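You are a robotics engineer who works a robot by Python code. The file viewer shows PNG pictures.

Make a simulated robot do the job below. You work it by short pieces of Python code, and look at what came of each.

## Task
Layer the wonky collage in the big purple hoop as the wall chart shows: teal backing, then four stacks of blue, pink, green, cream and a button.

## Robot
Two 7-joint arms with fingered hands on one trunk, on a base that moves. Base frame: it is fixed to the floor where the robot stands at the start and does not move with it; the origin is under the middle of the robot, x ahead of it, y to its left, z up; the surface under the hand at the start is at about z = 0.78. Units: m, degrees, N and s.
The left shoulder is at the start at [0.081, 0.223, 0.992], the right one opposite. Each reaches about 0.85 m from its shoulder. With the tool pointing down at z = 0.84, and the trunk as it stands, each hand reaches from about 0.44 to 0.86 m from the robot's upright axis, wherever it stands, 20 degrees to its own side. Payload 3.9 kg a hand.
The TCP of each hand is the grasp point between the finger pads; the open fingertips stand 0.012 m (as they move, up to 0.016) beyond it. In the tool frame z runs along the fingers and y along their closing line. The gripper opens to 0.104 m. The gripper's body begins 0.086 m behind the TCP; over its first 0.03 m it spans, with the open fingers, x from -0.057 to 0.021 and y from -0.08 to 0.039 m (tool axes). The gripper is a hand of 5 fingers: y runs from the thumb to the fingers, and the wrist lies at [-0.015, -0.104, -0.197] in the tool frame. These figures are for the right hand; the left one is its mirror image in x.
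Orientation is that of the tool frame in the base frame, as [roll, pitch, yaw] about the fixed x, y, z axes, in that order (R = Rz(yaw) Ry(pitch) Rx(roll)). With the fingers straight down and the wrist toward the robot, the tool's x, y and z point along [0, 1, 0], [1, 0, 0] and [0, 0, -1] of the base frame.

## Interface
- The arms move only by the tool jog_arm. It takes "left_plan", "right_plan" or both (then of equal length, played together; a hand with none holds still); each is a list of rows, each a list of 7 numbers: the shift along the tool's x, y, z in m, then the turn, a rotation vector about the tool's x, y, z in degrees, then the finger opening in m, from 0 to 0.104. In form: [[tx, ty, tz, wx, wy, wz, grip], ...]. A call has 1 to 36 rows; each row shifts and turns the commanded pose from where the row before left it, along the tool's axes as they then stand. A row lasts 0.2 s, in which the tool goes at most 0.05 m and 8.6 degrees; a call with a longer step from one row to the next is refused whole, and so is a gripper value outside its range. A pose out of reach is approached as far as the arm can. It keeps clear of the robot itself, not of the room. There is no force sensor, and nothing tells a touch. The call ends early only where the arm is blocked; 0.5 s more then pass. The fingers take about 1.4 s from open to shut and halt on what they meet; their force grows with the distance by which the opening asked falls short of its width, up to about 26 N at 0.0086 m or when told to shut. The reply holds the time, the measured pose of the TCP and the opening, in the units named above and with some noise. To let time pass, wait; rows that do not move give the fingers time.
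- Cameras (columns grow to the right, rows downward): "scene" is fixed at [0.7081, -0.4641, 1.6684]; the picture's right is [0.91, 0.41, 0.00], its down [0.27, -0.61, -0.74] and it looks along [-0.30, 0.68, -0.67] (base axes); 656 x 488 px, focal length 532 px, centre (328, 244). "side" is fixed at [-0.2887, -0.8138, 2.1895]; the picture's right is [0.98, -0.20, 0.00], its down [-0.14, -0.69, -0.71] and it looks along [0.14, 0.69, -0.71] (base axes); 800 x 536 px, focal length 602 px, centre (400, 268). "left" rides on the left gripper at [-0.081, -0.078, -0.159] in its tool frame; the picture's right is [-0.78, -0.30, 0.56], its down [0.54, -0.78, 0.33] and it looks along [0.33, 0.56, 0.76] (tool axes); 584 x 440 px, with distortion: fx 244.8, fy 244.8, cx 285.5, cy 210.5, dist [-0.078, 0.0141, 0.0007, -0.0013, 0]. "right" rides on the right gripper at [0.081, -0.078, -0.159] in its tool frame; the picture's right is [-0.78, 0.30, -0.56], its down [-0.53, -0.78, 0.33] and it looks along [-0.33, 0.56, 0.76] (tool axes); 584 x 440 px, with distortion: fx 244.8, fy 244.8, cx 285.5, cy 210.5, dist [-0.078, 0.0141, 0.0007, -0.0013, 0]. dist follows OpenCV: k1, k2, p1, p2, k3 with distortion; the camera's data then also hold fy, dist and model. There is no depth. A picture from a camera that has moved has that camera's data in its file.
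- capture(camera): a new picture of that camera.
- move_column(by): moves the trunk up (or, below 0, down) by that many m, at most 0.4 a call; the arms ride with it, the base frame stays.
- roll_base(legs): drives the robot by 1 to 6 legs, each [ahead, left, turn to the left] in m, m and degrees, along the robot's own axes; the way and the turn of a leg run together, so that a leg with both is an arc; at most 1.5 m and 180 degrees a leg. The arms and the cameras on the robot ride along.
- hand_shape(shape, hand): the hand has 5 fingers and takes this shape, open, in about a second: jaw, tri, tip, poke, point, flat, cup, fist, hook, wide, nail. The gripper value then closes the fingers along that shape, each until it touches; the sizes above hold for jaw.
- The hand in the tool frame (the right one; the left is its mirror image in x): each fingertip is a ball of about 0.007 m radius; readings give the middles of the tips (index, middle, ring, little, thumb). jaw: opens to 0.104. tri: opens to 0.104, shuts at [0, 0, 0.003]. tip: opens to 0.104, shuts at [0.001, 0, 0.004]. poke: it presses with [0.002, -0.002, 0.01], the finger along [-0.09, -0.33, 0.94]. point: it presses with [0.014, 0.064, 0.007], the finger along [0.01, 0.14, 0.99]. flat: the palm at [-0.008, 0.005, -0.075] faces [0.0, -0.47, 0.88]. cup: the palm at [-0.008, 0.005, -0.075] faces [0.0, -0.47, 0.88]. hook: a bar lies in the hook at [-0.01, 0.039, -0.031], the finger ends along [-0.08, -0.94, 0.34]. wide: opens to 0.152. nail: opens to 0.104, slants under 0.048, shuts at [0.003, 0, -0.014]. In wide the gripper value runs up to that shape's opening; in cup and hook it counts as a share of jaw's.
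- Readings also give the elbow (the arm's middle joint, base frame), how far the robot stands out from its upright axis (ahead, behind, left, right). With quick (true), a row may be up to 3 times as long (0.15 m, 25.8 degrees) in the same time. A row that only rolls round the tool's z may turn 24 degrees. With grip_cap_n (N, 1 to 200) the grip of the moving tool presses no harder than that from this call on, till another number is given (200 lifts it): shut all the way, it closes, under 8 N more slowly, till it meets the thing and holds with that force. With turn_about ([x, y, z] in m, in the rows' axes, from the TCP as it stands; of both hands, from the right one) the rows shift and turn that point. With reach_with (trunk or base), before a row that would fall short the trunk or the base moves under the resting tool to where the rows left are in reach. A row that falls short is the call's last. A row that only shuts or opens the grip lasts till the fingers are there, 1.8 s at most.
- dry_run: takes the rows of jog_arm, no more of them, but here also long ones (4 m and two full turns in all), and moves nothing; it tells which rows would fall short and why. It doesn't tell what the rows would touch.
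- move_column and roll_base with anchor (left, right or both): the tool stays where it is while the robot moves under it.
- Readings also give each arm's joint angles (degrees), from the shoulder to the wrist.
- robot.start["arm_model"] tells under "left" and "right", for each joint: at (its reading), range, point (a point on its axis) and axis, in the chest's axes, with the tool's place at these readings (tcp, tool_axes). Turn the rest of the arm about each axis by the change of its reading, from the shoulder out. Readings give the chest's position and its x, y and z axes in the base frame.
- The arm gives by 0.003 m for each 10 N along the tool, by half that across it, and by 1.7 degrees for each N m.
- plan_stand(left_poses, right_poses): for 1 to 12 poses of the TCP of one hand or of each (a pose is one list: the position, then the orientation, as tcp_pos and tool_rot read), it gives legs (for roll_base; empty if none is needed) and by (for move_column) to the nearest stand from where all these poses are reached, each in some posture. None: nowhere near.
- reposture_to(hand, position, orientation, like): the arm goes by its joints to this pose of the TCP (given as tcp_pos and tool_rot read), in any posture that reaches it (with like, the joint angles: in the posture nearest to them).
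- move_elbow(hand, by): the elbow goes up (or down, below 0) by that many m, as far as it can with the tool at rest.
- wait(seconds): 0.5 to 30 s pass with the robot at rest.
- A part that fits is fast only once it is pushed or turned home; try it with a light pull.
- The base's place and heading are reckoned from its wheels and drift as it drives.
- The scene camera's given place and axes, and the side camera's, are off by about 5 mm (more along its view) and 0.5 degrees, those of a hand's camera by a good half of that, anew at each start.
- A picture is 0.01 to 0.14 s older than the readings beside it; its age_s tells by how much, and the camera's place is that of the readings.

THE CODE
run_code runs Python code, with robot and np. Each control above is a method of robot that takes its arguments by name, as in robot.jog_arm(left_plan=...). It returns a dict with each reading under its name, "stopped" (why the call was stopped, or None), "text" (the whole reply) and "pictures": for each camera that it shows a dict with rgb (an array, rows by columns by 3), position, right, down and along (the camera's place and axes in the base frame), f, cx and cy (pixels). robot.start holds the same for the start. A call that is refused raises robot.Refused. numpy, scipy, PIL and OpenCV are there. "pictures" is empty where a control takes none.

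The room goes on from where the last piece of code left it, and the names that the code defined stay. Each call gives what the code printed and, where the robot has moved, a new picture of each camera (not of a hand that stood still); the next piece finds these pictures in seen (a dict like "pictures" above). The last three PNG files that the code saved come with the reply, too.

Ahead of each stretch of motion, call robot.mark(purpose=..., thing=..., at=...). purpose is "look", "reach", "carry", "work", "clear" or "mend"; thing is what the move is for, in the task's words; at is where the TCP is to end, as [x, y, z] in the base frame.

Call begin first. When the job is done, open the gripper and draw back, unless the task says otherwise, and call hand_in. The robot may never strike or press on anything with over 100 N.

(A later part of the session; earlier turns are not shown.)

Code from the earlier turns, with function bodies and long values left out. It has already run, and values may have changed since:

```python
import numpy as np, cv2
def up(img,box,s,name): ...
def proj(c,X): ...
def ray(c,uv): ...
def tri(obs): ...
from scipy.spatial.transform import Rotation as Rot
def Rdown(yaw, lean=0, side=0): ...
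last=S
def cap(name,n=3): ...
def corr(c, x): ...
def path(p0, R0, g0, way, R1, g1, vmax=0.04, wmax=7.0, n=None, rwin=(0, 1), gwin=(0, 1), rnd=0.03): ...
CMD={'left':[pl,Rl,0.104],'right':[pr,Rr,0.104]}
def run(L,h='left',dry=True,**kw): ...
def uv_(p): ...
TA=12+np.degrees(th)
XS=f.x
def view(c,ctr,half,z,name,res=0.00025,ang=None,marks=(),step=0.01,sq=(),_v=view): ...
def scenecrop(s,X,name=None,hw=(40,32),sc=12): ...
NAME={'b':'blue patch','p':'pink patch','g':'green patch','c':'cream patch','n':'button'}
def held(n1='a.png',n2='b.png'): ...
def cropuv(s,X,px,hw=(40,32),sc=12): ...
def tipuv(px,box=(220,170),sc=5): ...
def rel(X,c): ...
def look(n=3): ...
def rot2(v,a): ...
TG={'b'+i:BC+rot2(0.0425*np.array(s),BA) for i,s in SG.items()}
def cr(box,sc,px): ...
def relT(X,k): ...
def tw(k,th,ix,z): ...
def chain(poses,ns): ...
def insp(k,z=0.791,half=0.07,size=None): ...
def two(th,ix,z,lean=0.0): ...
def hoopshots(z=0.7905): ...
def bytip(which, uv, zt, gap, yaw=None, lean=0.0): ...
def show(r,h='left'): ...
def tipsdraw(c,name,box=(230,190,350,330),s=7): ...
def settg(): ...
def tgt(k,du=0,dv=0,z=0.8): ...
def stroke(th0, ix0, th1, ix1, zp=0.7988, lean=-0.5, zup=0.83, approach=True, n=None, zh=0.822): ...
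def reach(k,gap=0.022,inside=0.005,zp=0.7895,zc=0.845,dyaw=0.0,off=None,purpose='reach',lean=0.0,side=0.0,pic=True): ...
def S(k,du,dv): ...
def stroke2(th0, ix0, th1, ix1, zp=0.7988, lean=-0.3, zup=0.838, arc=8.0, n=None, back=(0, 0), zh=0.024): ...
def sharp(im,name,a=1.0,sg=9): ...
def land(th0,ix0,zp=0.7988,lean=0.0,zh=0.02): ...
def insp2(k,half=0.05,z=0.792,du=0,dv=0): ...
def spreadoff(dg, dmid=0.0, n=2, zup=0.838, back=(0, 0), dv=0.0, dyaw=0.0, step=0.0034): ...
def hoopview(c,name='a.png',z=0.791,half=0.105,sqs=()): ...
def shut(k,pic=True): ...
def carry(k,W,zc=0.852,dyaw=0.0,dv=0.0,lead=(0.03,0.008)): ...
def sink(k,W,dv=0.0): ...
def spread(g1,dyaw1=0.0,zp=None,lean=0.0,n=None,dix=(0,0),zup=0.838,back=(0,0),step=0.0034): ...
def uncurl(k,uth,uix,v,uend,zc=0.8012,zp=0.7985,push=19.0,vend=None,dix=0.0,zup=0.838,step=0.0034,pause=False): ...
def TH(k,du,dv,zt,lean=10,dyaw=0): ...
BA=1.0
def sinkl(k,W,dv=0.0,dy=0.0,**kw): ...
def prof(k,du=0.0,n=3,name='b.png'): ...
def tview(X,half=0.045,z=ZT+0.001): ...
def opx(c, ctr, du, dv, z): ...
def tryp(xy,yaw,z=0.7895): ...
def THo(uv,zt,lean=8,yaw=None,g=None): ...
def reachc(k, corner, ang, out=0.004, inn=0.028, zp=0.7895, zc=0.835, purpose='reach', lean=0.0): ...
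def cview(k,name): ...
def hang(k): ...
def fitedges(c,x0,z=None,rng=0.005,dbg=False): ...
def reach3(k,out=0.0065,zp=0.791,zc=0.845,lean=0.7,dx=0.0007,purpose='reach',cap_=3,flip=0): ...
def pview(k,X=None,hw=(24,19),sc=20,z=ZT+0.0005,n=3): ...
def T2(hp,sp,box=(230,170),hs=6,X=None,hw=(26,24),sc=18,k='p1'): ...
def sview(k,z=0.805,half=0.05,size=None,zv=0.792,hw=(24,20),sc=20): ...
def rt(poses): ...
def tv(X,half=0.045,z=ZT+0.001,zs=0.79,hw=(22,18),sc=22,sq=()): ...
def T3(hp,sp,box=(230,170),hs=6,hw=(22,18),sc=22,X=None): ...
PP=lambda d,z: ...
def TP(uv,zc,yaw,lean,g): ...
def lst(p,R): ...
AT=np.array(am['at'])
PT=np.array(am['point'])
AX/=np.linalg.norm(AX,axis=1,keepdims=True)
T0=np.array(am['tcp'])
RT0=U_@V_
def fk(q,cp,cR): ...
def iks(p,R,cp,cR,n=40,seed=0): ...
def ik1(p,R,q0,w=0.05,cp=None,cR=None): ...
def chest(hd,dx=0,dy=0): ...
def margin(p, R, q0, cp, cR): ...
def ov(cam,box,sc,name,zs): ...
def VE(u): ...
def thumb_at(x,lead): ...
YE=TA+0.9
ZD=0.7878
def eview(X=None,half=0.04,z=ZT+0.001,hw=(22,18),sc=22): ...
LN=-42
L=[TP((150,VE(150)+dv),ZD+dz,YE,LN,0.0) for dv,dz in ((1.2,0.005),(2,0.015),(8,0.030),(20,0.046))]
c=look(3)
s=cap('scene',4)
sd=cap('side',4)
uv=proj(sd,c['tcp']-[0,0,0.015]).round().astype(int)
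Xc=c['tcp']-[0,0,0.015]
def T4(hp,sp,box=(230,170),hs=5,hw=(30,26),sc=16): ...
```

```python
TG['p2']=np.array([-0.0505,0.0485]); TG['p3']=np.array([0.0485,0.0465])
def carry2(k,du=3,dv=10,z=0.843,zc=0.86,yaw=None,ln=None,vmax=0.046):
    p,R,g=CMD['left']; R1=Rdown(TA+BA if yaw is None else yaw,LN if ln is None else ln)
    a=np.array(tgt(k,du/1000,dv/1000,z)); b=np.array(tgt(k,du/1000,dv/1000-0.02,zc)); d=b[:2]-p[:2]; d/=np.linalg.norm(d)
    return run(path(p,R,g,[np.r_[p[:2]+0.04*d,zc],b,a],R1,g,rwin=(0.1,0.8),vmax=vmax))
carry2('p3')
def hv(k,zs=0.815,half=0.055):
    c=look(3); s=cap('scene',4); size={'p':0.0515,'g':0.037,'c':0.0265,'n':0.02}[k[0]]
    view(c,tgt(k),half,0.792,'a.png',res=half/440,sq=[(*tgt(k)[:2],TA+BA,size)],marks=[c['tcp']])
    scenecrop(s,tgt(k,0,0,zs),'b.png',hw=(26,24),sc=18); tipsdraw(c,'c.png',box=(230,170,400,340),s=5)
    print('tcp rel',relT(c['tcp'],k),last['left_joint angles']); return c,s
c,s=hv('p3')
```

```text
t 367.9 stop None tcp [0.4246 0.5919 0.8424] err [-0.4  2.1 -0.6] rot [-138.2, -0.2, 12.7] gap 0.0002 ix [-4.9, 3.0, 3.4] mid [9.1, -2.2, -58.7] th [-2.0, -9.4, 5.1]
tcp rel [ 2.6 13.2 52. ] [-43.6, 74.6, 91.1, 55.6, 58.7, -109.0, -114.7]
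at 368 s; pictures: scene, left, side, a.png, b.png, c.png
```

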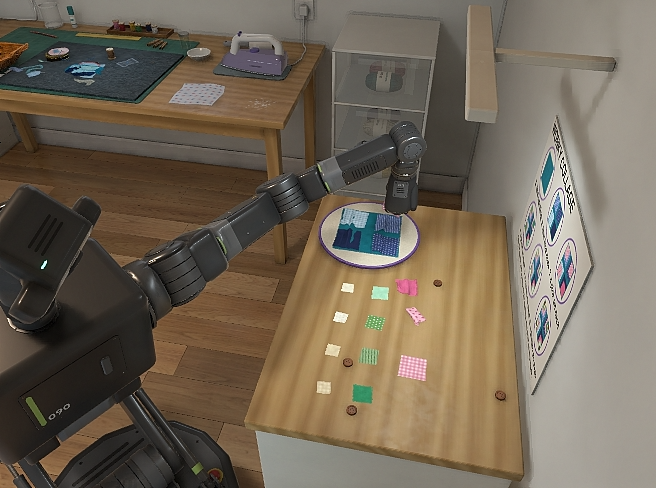

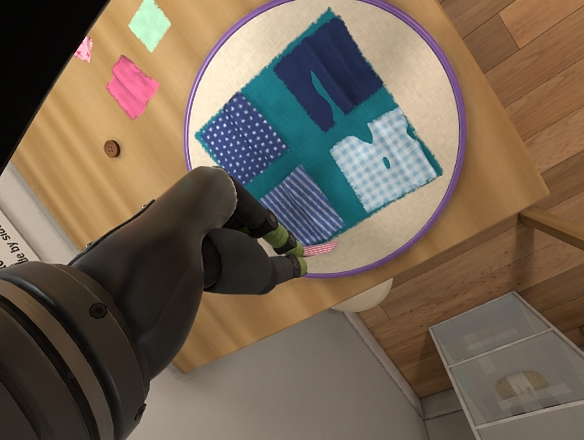

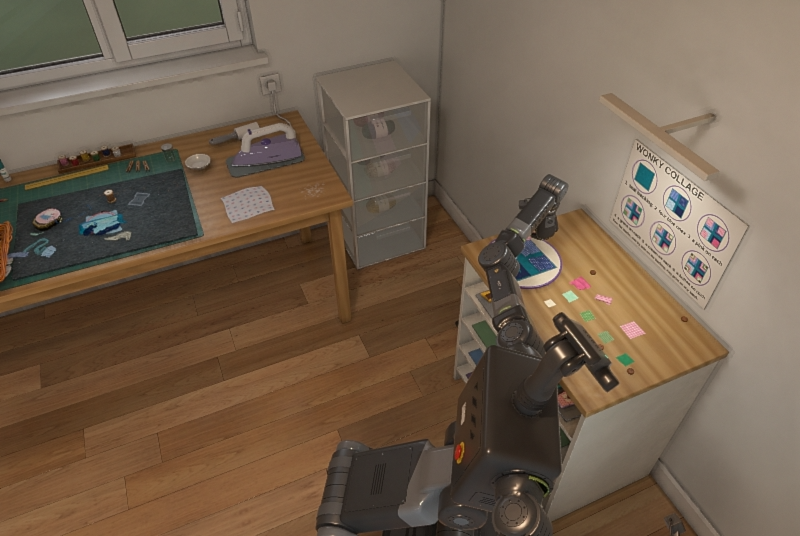

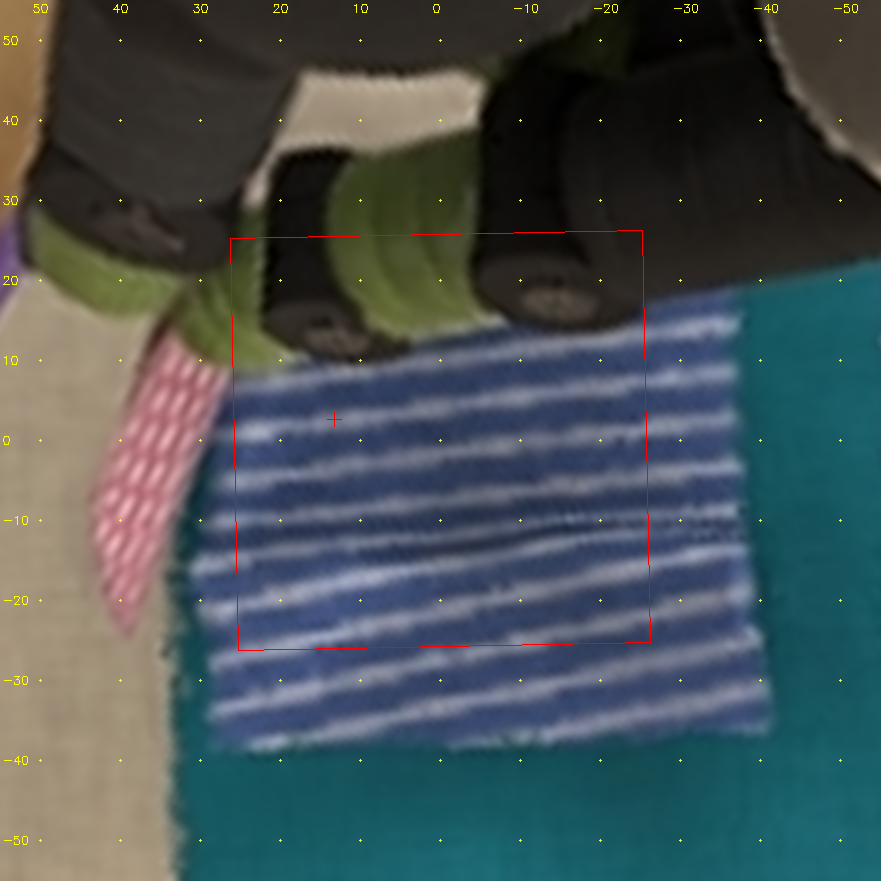

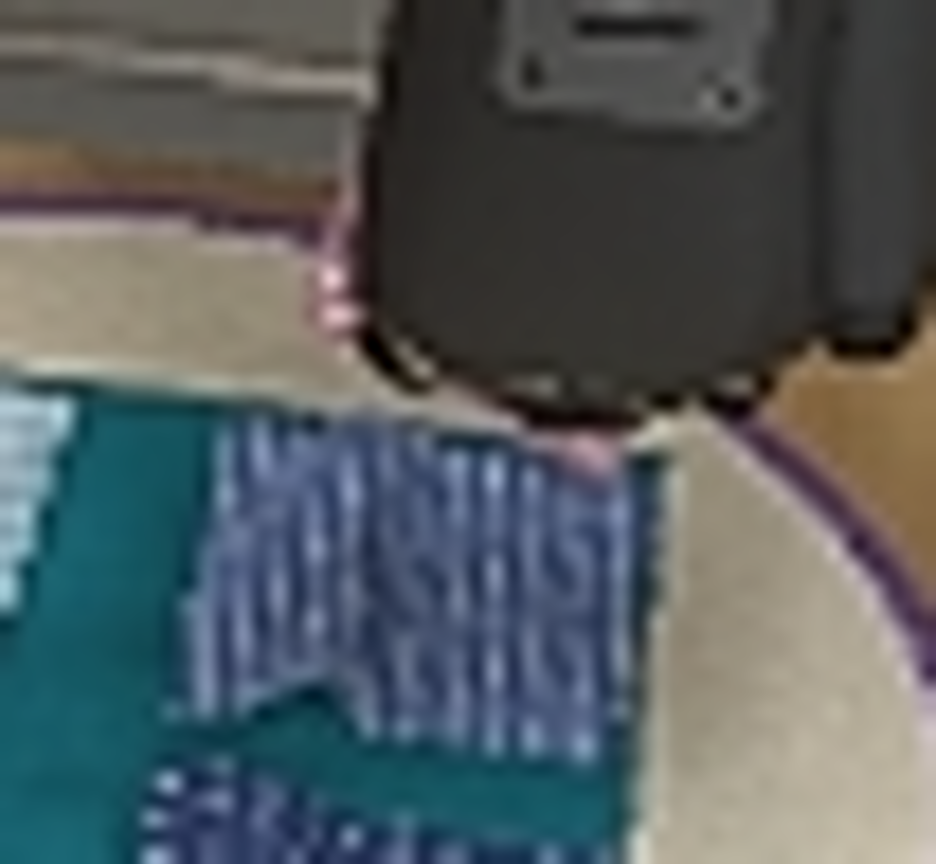

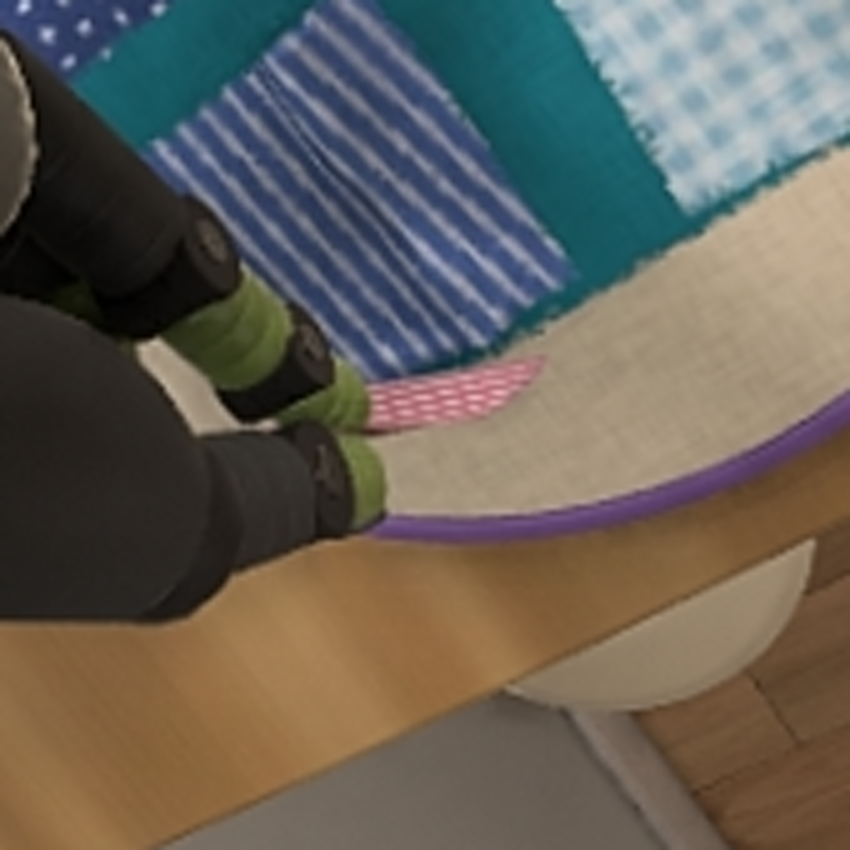

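```python
Xc=tgt('p3',0,0,0.815); sc_=corr(s,XS)
P,e=tri([(c,tipuv((546,358),(230,170),5)),(sc_,cropuv(s,Xc,(335,325),(26,24),18))]); print('near',relT(P,'p3'),e)
pin=c['tcp']+c['R']@(c['tips'][0]+c['tips'][4])/2; print('pinch',relT(pin,'p3'),np.linalg.norm(P-pin))
d=ray(sc_,np.array(cropuv(s,Xc,(612,465),(26,24),18))); d/=np.linalg.norm(d); t0=(P-sc_['position'])@d
for t in np.arange(-0.04,0.041,0.01):
    Q=sc_['position']+d*(t0+t); print(relT(Q,'p3'),'to near',round(np.linalg.norm(Q-P)*1000,1),'to pinch',round(np.linalg.norm(Q-pin)*1000,1),((proj(c,Q)-[230,170]+.5)*5).round())
hoopview(c,'a.png')
```

```text
near [-25.7  36.1  12.7] [array([-1.1,  1.5]), array([-0.6,  0.2])]
pinch [-0.9 18.4 51. ] 0.0489476955796131
[20.  -2.8 25.8] to near 61.4 to pinch 39.0 [202. 344.]
[19.7  5.  19.6] to near 55.5 to pinch 39.8 [237. 364.]
[19.4 12.8 13.4] to near 50.7 to pinch 43.1 [271. 383.]
[19.1 20.6  7.2] to near 47.7 to pinch 48.2 [302. 401.]
[18.8 28.5  0.9] to near 46.6 to pinch 54.7 [332. 418.]
[18.5 36.3 -5.3] to near 47.7 to pinch 62.1 [360. 434.]
[ 18.2  44.1 -11.5] to near 50.7 to pinch 70.2 [387. 450.]
[ 17.9  52.  -17.7] to near 55.5 to pinch 78.7 [413. 464.]
[ 17.6  59.8 -23.9] to near 61.4 to pinch 87.6 [437. 478.]
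at 368 s; pictures: a.png
```

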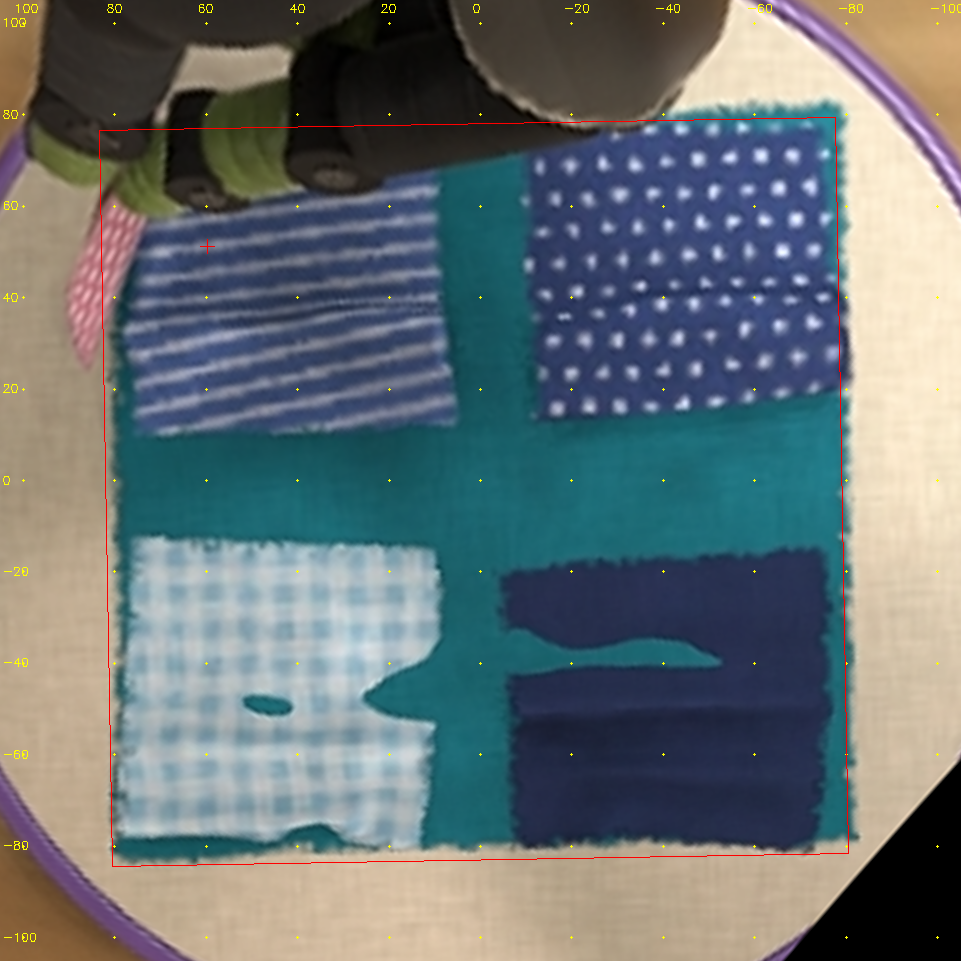

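```python
def PINP(k,du,dv,zr,dy=0,ln=None,g=0.0,pin=None):
    R=Rdown(TA+BA+dy,LN if ln is None else ln); pin=PIN if pin is None else pin
    return np.array(tgt(k,du/1000,dv/1000,0.791+zr/1000))-R@pin,R,g
T_=np.array(last['left_fingertips']); PIN=(T_[0]+T_[4])/2; print(PIN)
W=[(1,20,49,7),(2,21,45,14),(2,21,41.5,18),(2,14,39,16),(1,5,34,13),(0,-4,27.5,10),(-1,-11,21,8),(-1,-15,16.5,6)]
run([PINP('p3',*w) for w in W])
c,s=hv('p3',zs=0.80,half=0.048)
```

```text
[-0.00345 -0.0032   0.00425]
t 370.9 stop None tcp [0.4314 0.5622 0.8077] err [-0.2  1.5 -0.8] rot [-138.1, -0.1, 18.9] gap 0.0002 ix [-4.9, 3.0, 3.4] mid [9.1, -2.2, -58.7] th [-2.0, -9.4, 5.1]
tcp rel [  3.4 -17.7  16.9] [-44.9, 71.2, 83.3, 63.7, 65.5, -104.8, -100.7]
at 371 s; pictures: scene, left, side, a.png, b.png, c.png
```

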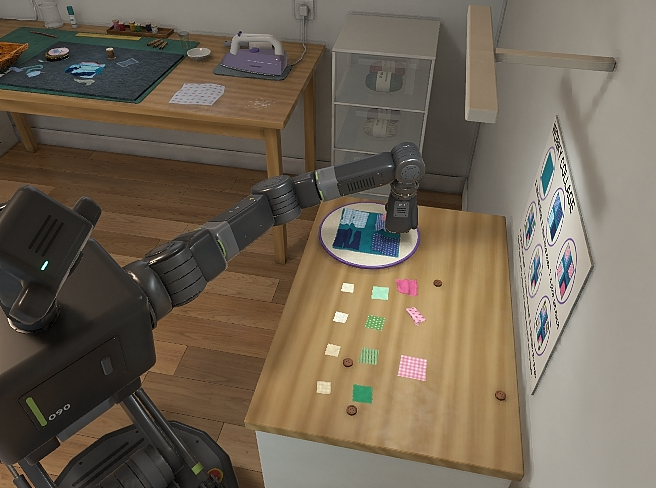

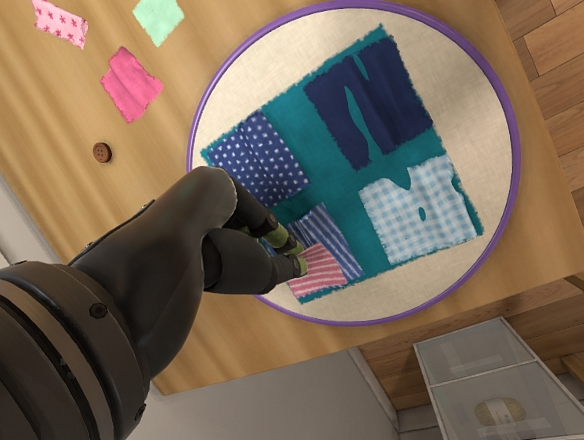

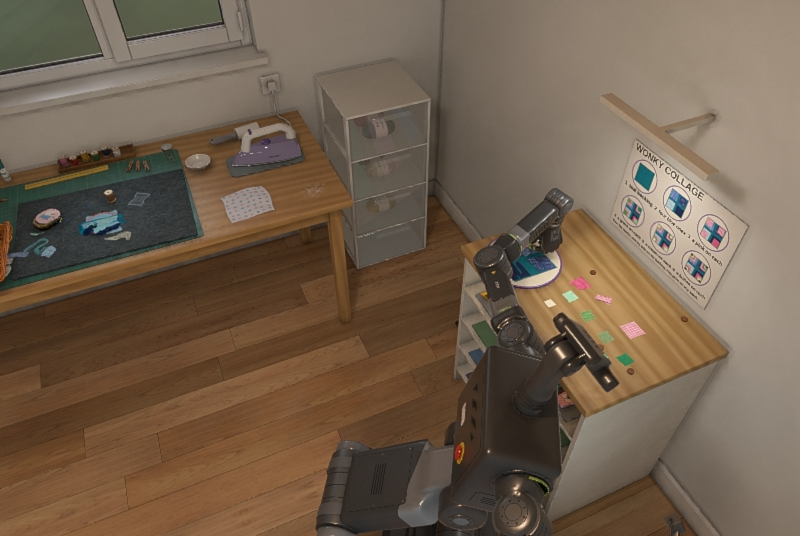

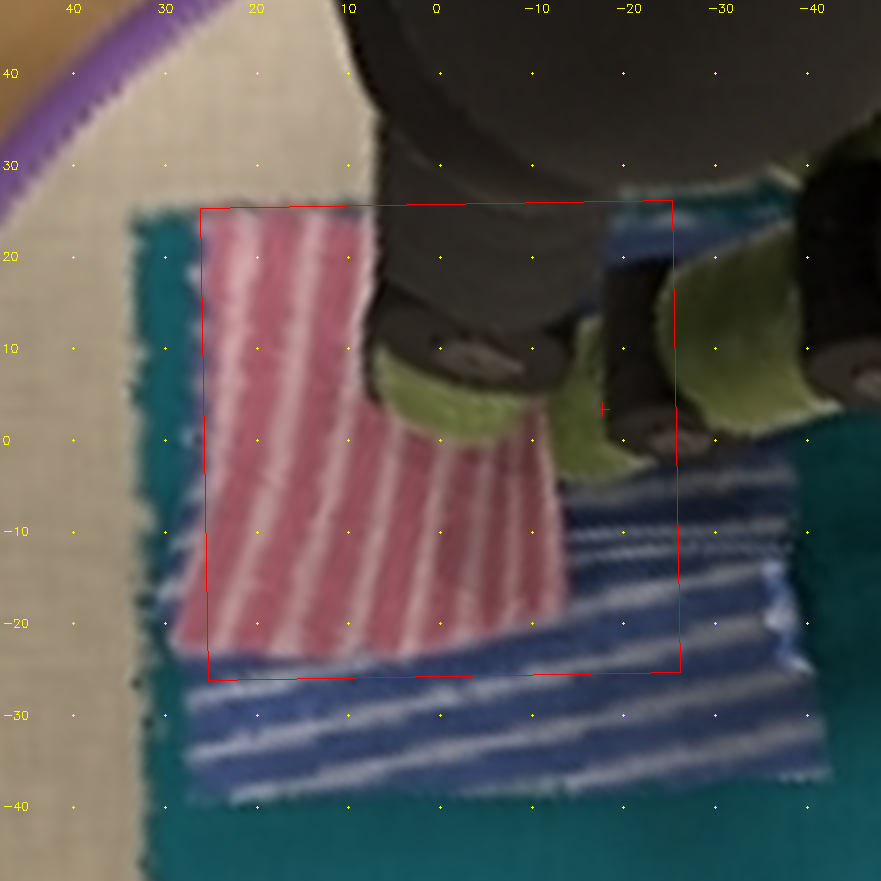

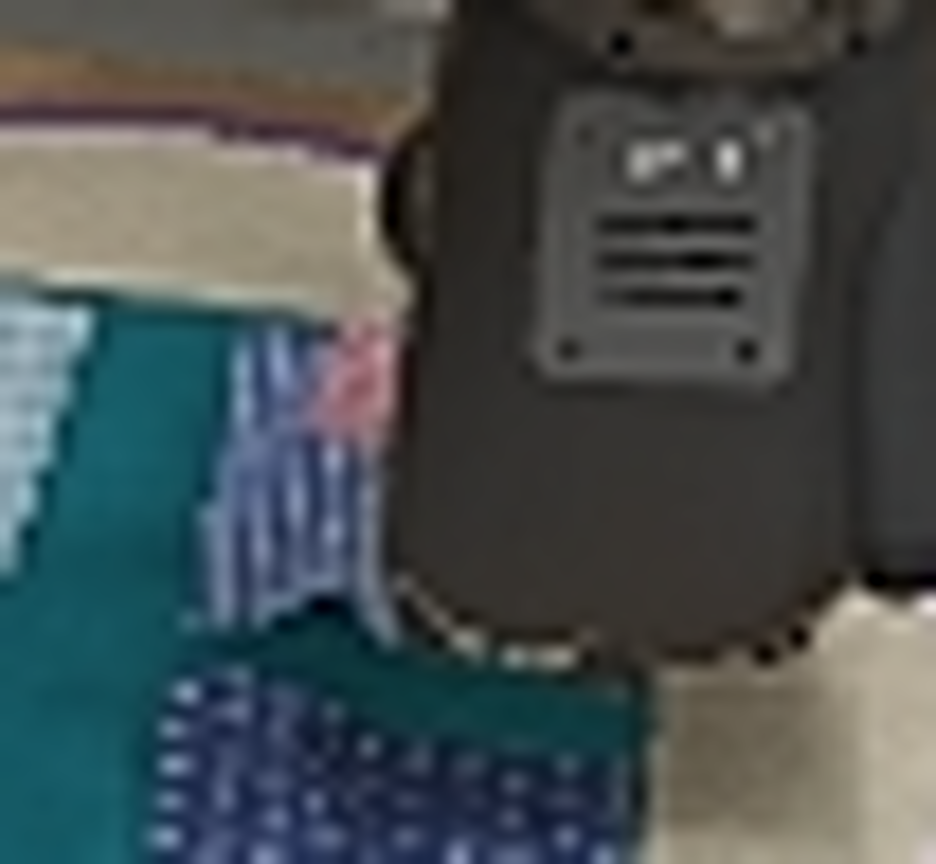

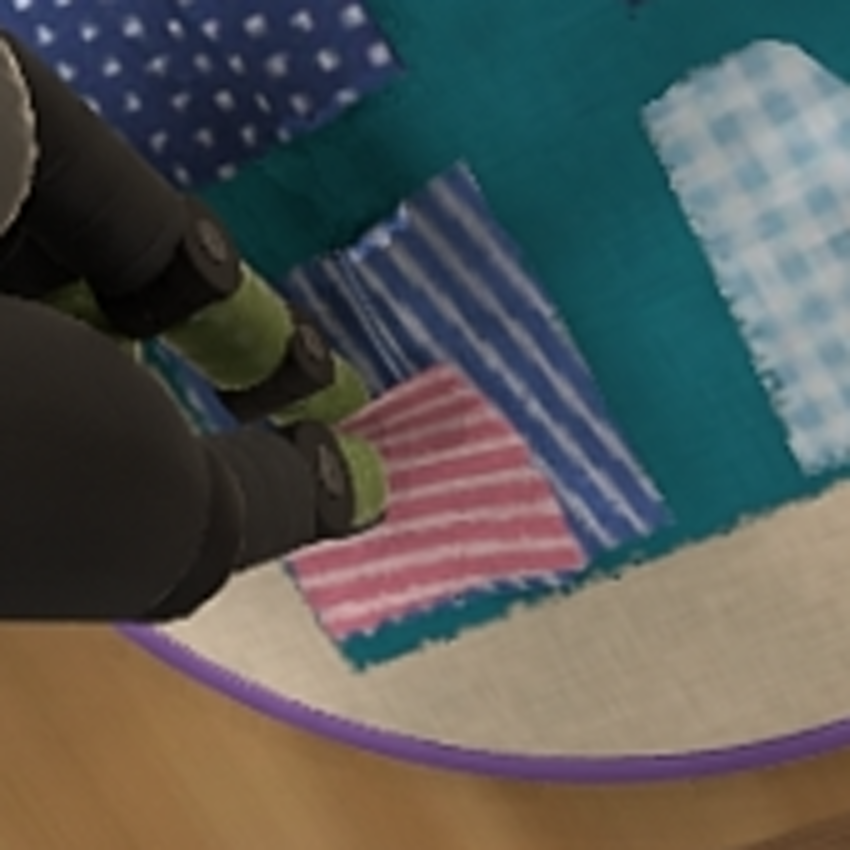

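```python
def release(k,du,dv,zr,dy,up=0.045):
    p,R,_=PINP(k,du,dv,zr,dy); ey=R[:,1]; rt_=np.r_[ey[:2]/np.linalg.norm(ey[:2]),0]
    robot.mark(purpose='clear',thing=NAME[k[0]],at=[float(v) for v in p+rt_*0.03+[0,0,up]])
    lift=lambda g: np.array([0,0,-ey[2]*g/2])
    return [(p+lift(0.008)+rt_*0.001,R,0.008),(p+lift(0.016)+rt_*0.007,R,0.016),(p+lift(0.02)+rt_*0.018+[0,0,0.003],R,0.02),(p+rt_*0.03+[0,0,0.03],R,0.02)]
run([PINP('p3',-3,-17,16,7)],dry=False)
run(release('p3',-3,-17,16,7),grip_cap_n=1)
c,s=hv('p3',zs=0.80,half=0.048)
```

```text
t 371.7 stop None tcp [0.4307 0.5605 0.8081] err [0.5 2.1 0.1] rot [-138.1, 0.0, 19.6] gap 0.0002 ix [-4.9, 3.0, 3.4] mid [9.1, -2.2, -58.7] th [-2.0, -9.4, 5.1]
t 373.5 stop None tcp [0.4411 0.5323 0.8382] err [0.8 2.1 0.2] rot [-138.2, -0.1, 19.7] gap 0.0205 ix [-0.6, 17.5, 4.2] mid [9.0, -3.1, -46.9] th [0.3, -17.4, 3.4]
tcp rel [  7.1 -49.3  47.6] [-43.6, 72.0, 86.2, 70.1, 65.4, -111.1, -94.6]
at 374 s; pictures: scene, left, side, a.png, b.png, c.png
```

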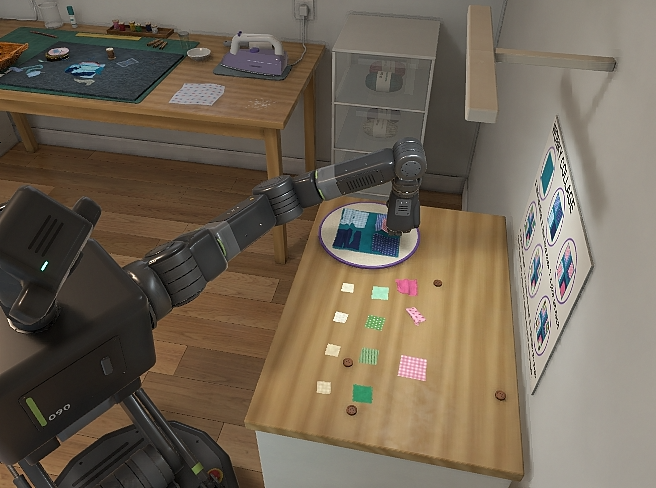

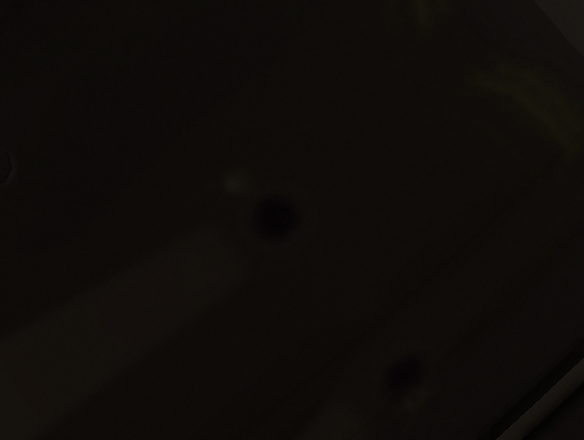

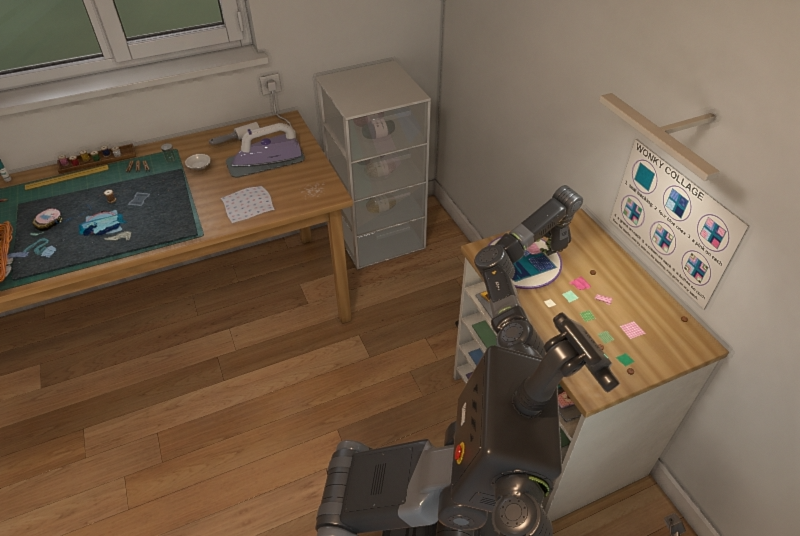

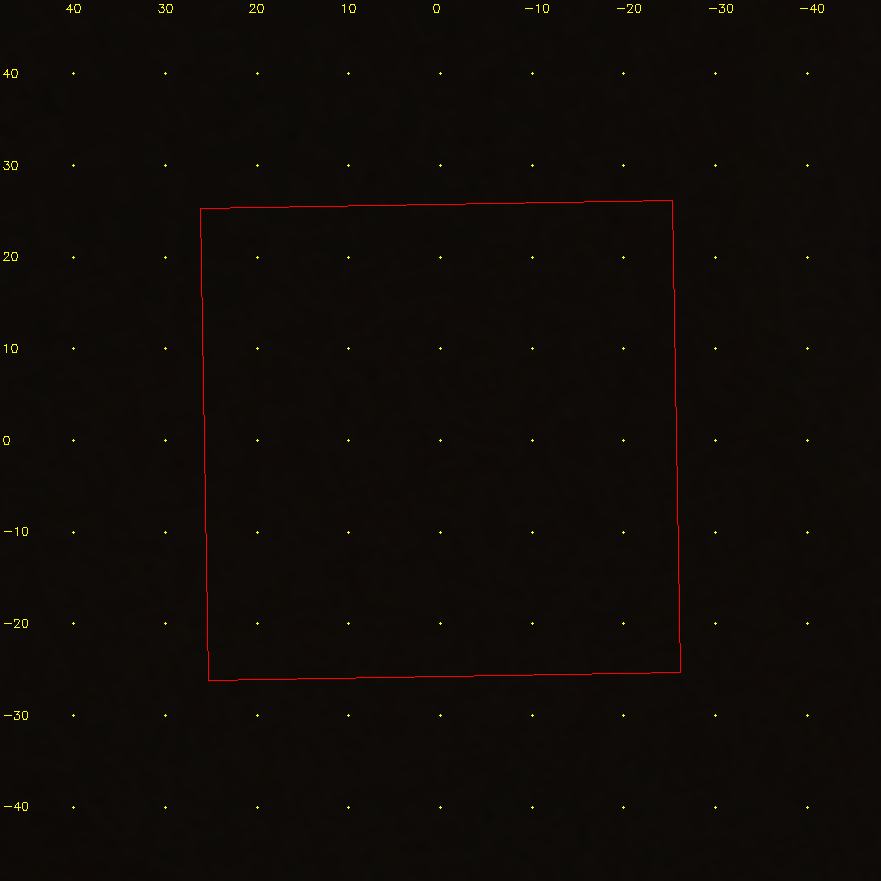

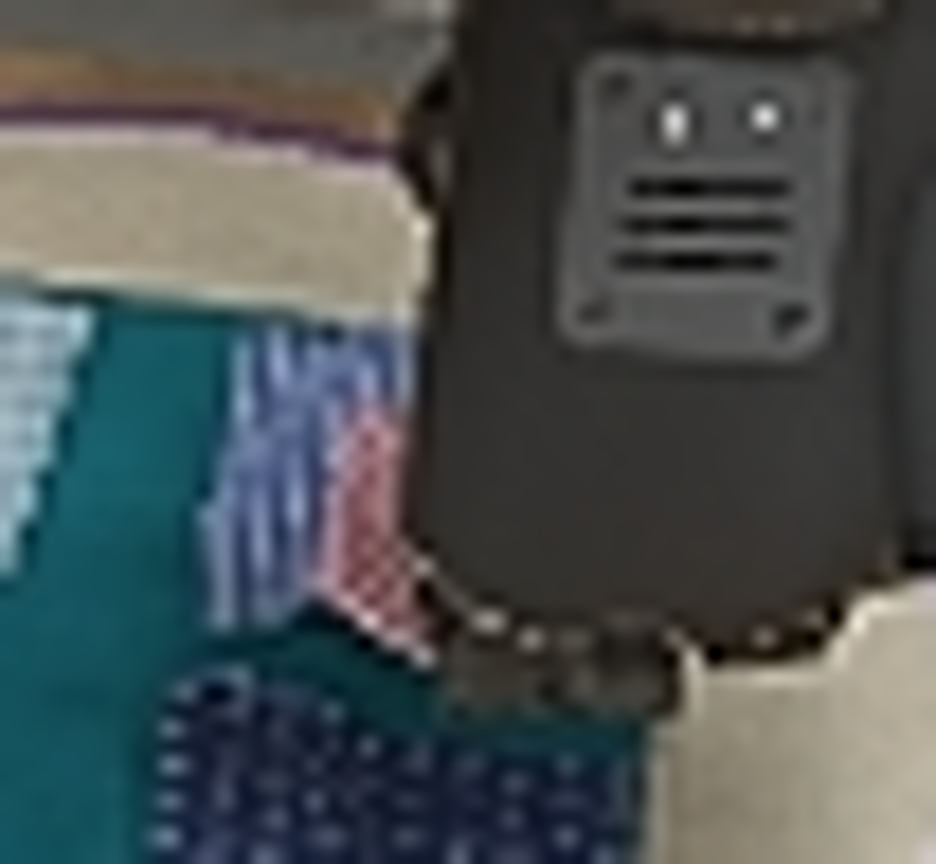

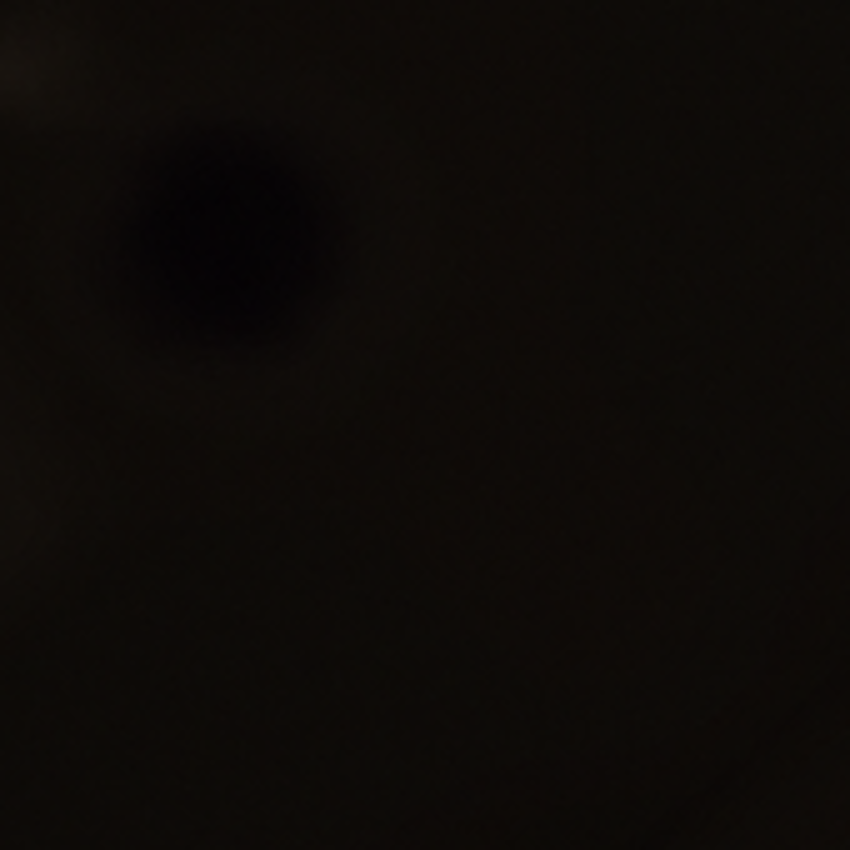

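```python
s=cap('scene',8); sd=cap('side',8); X=np.array(tgt('p3',0,-0.015,0.8))
scenecrop(s,X,'a.png',hw=(22,18),sc=22)
uv=proj(sd,X).round().astype(int); up(sd['rgb'],(uv[0]-20,uv[1]-18,uv[0]+20,uv[1]+18),24,'b.png')
cp1=np.array(last['chest position']); cR1=np.array(last['chest axes']).T
def fkall(q,cp,cR):
    R=np.eye(3); t=np.zeros(3); J=[]
    for i in range(7):
        J.append(cp+cR@(R@PT[i]+t)); Ri=Rot.from_rotvec(AX[i]*np.radians(q[i]-AT[i])).as_matrix(); t=t+R@(PT[i]-Ri@PT[i]); R=R@Ri
    return np.array(J),cp+cR@(R@T0+t),cR@R@RT0
def camclear(q):
    J,p,R=fkall(np.array(q,float),cp1,cR1); cam=p+R@np.array([-0.081,-0.078,-0.159]); a=J[4]; d=J[5]-a
    ax=AX[4]; n=d/np.linalg.norm(d); return round(np.linalg.norm((cam-a)-((cam-a)@n)*n)*1000), round((J[5]-cam)@n*1000)
for q in ([-43.6,72.0,86.2,70.1,65.4,-111.1,-94.6],[-44.9,71.2,83.3,63.7,65.5,-104.8,-100.7],[-43.6,74.6,91.1,55.6,58.7,-109.0,-114.7],[-20.0,68.3,71.1,88.4,98.9,-99.2,-47.0],[-54,55,92,85,76,-107,-11],[-42,89,78,20,70,-95,-42]): print(q,camclear(q))
```

```text
[-43.6, 72.0, 86.2, 70.1, 65.4, -111.1, -94.6] (13, 106)
[-44.9, 71.2, 83.3, 63.7, 65.5, -104.8, -100.7] (29, 103)
[-43.6, 74.6, 91.1, 55.6, 58.7, -109.0, -114.7] (45, 97)
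[-20.0, 68.3, 71.1, 88.4, 98.9, -99.2, -47.0] (73, 78)
[-54, 55, 92, 85, 76, -107, -11] (101, 33)
[-42, 89, 78, 20, 70, -95, -42] (81, 69)
at 374 s; pictures: a.png, b.png
```

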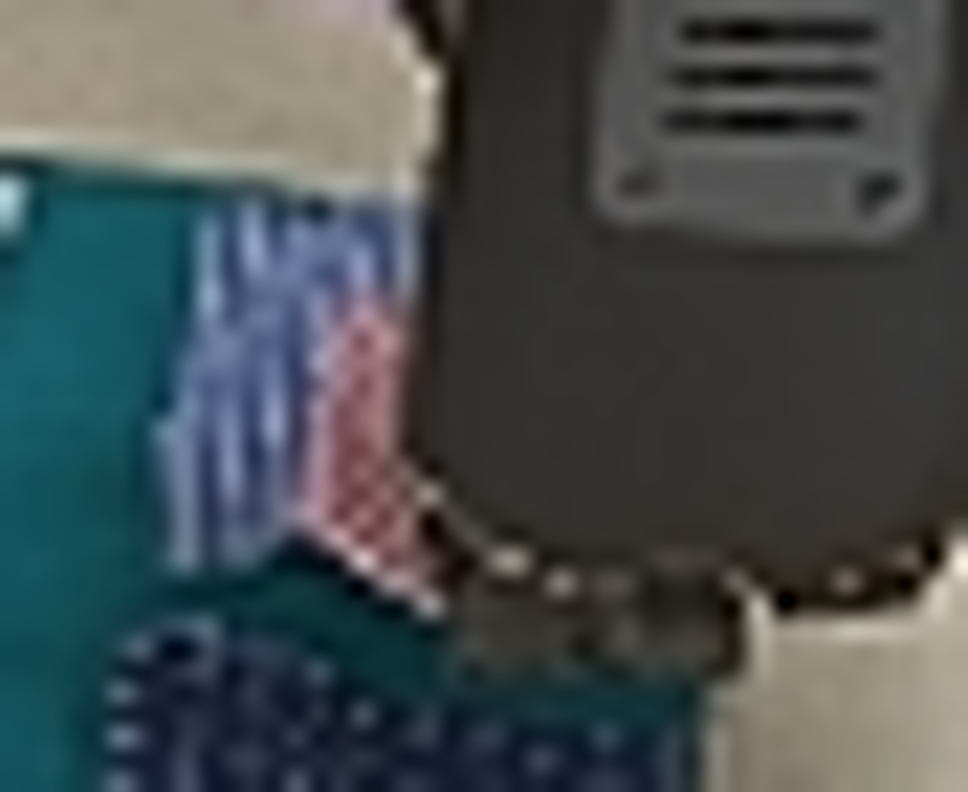

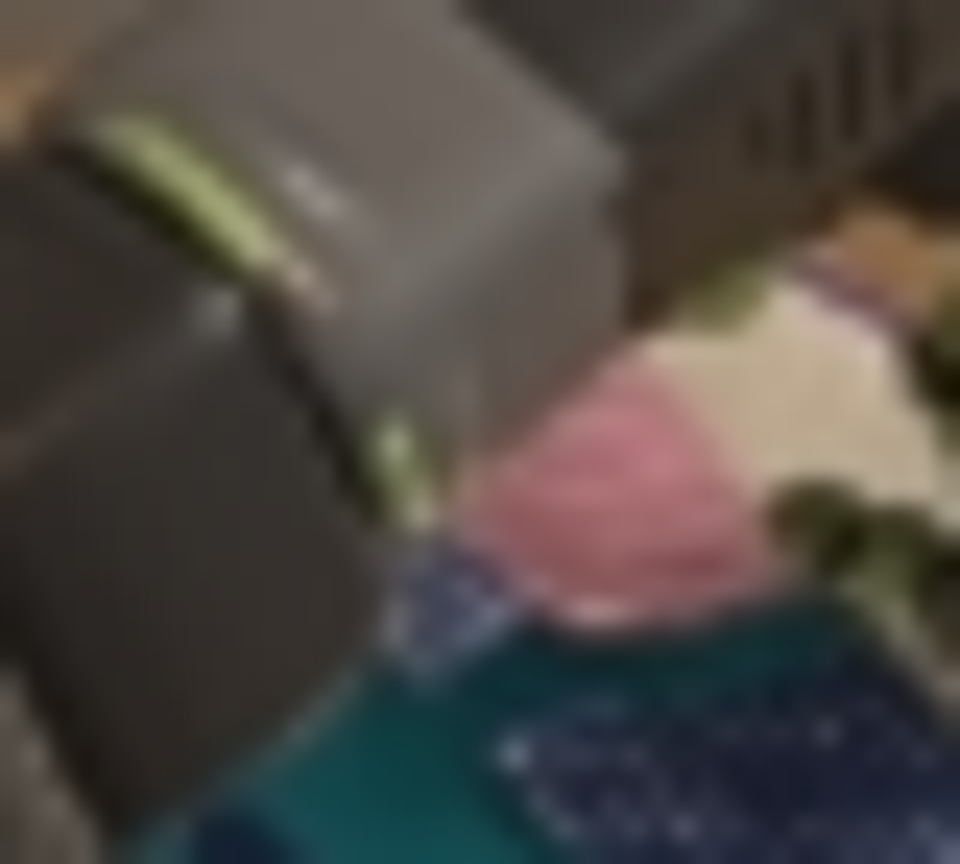

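```python
def TK(k,du,dv,zr,yaw,lean,g): return TP(S(k,du,dv),0.791+zr/1000+0.007,yaw,lean,g)   # zr: height of the thumb's underside over the backing
pa,Ra,_=TK('p3',-10,-3,22,80,6,0.02)
robot.mark(purpose='mend',thing=NAME['p'],at=[float(v) for v in TK('p3',-10,14,5,80,6,0.02)[0]])
run(path(*CMD['left'],[pa],Ra,0.02,wmax=8.0))
print(camclear(last['left_joint angles']))
c,s=hv('p3',zs=0.80,half=0.055)
```

```text
t 376.5 stop None tcp [0.432  0.5716 0.8256] err [-0.3  0.4  0.8] rot [173.8, 0.0, 79.9] gap 0.02 ix [-0.6, 17.5, 4.2] mid [9.0, -3.1, -46.9] th [0.3, -17.4, 3.4]
(56, 91)
tcp rel [ 5.6 -8.3 34.7] [-24.6, 63.3, 102.9, 51.3, 71.3, -97.8, -61.7]
at 376 s; pictures: scene, left, side, a.png, b.png, c.png
```

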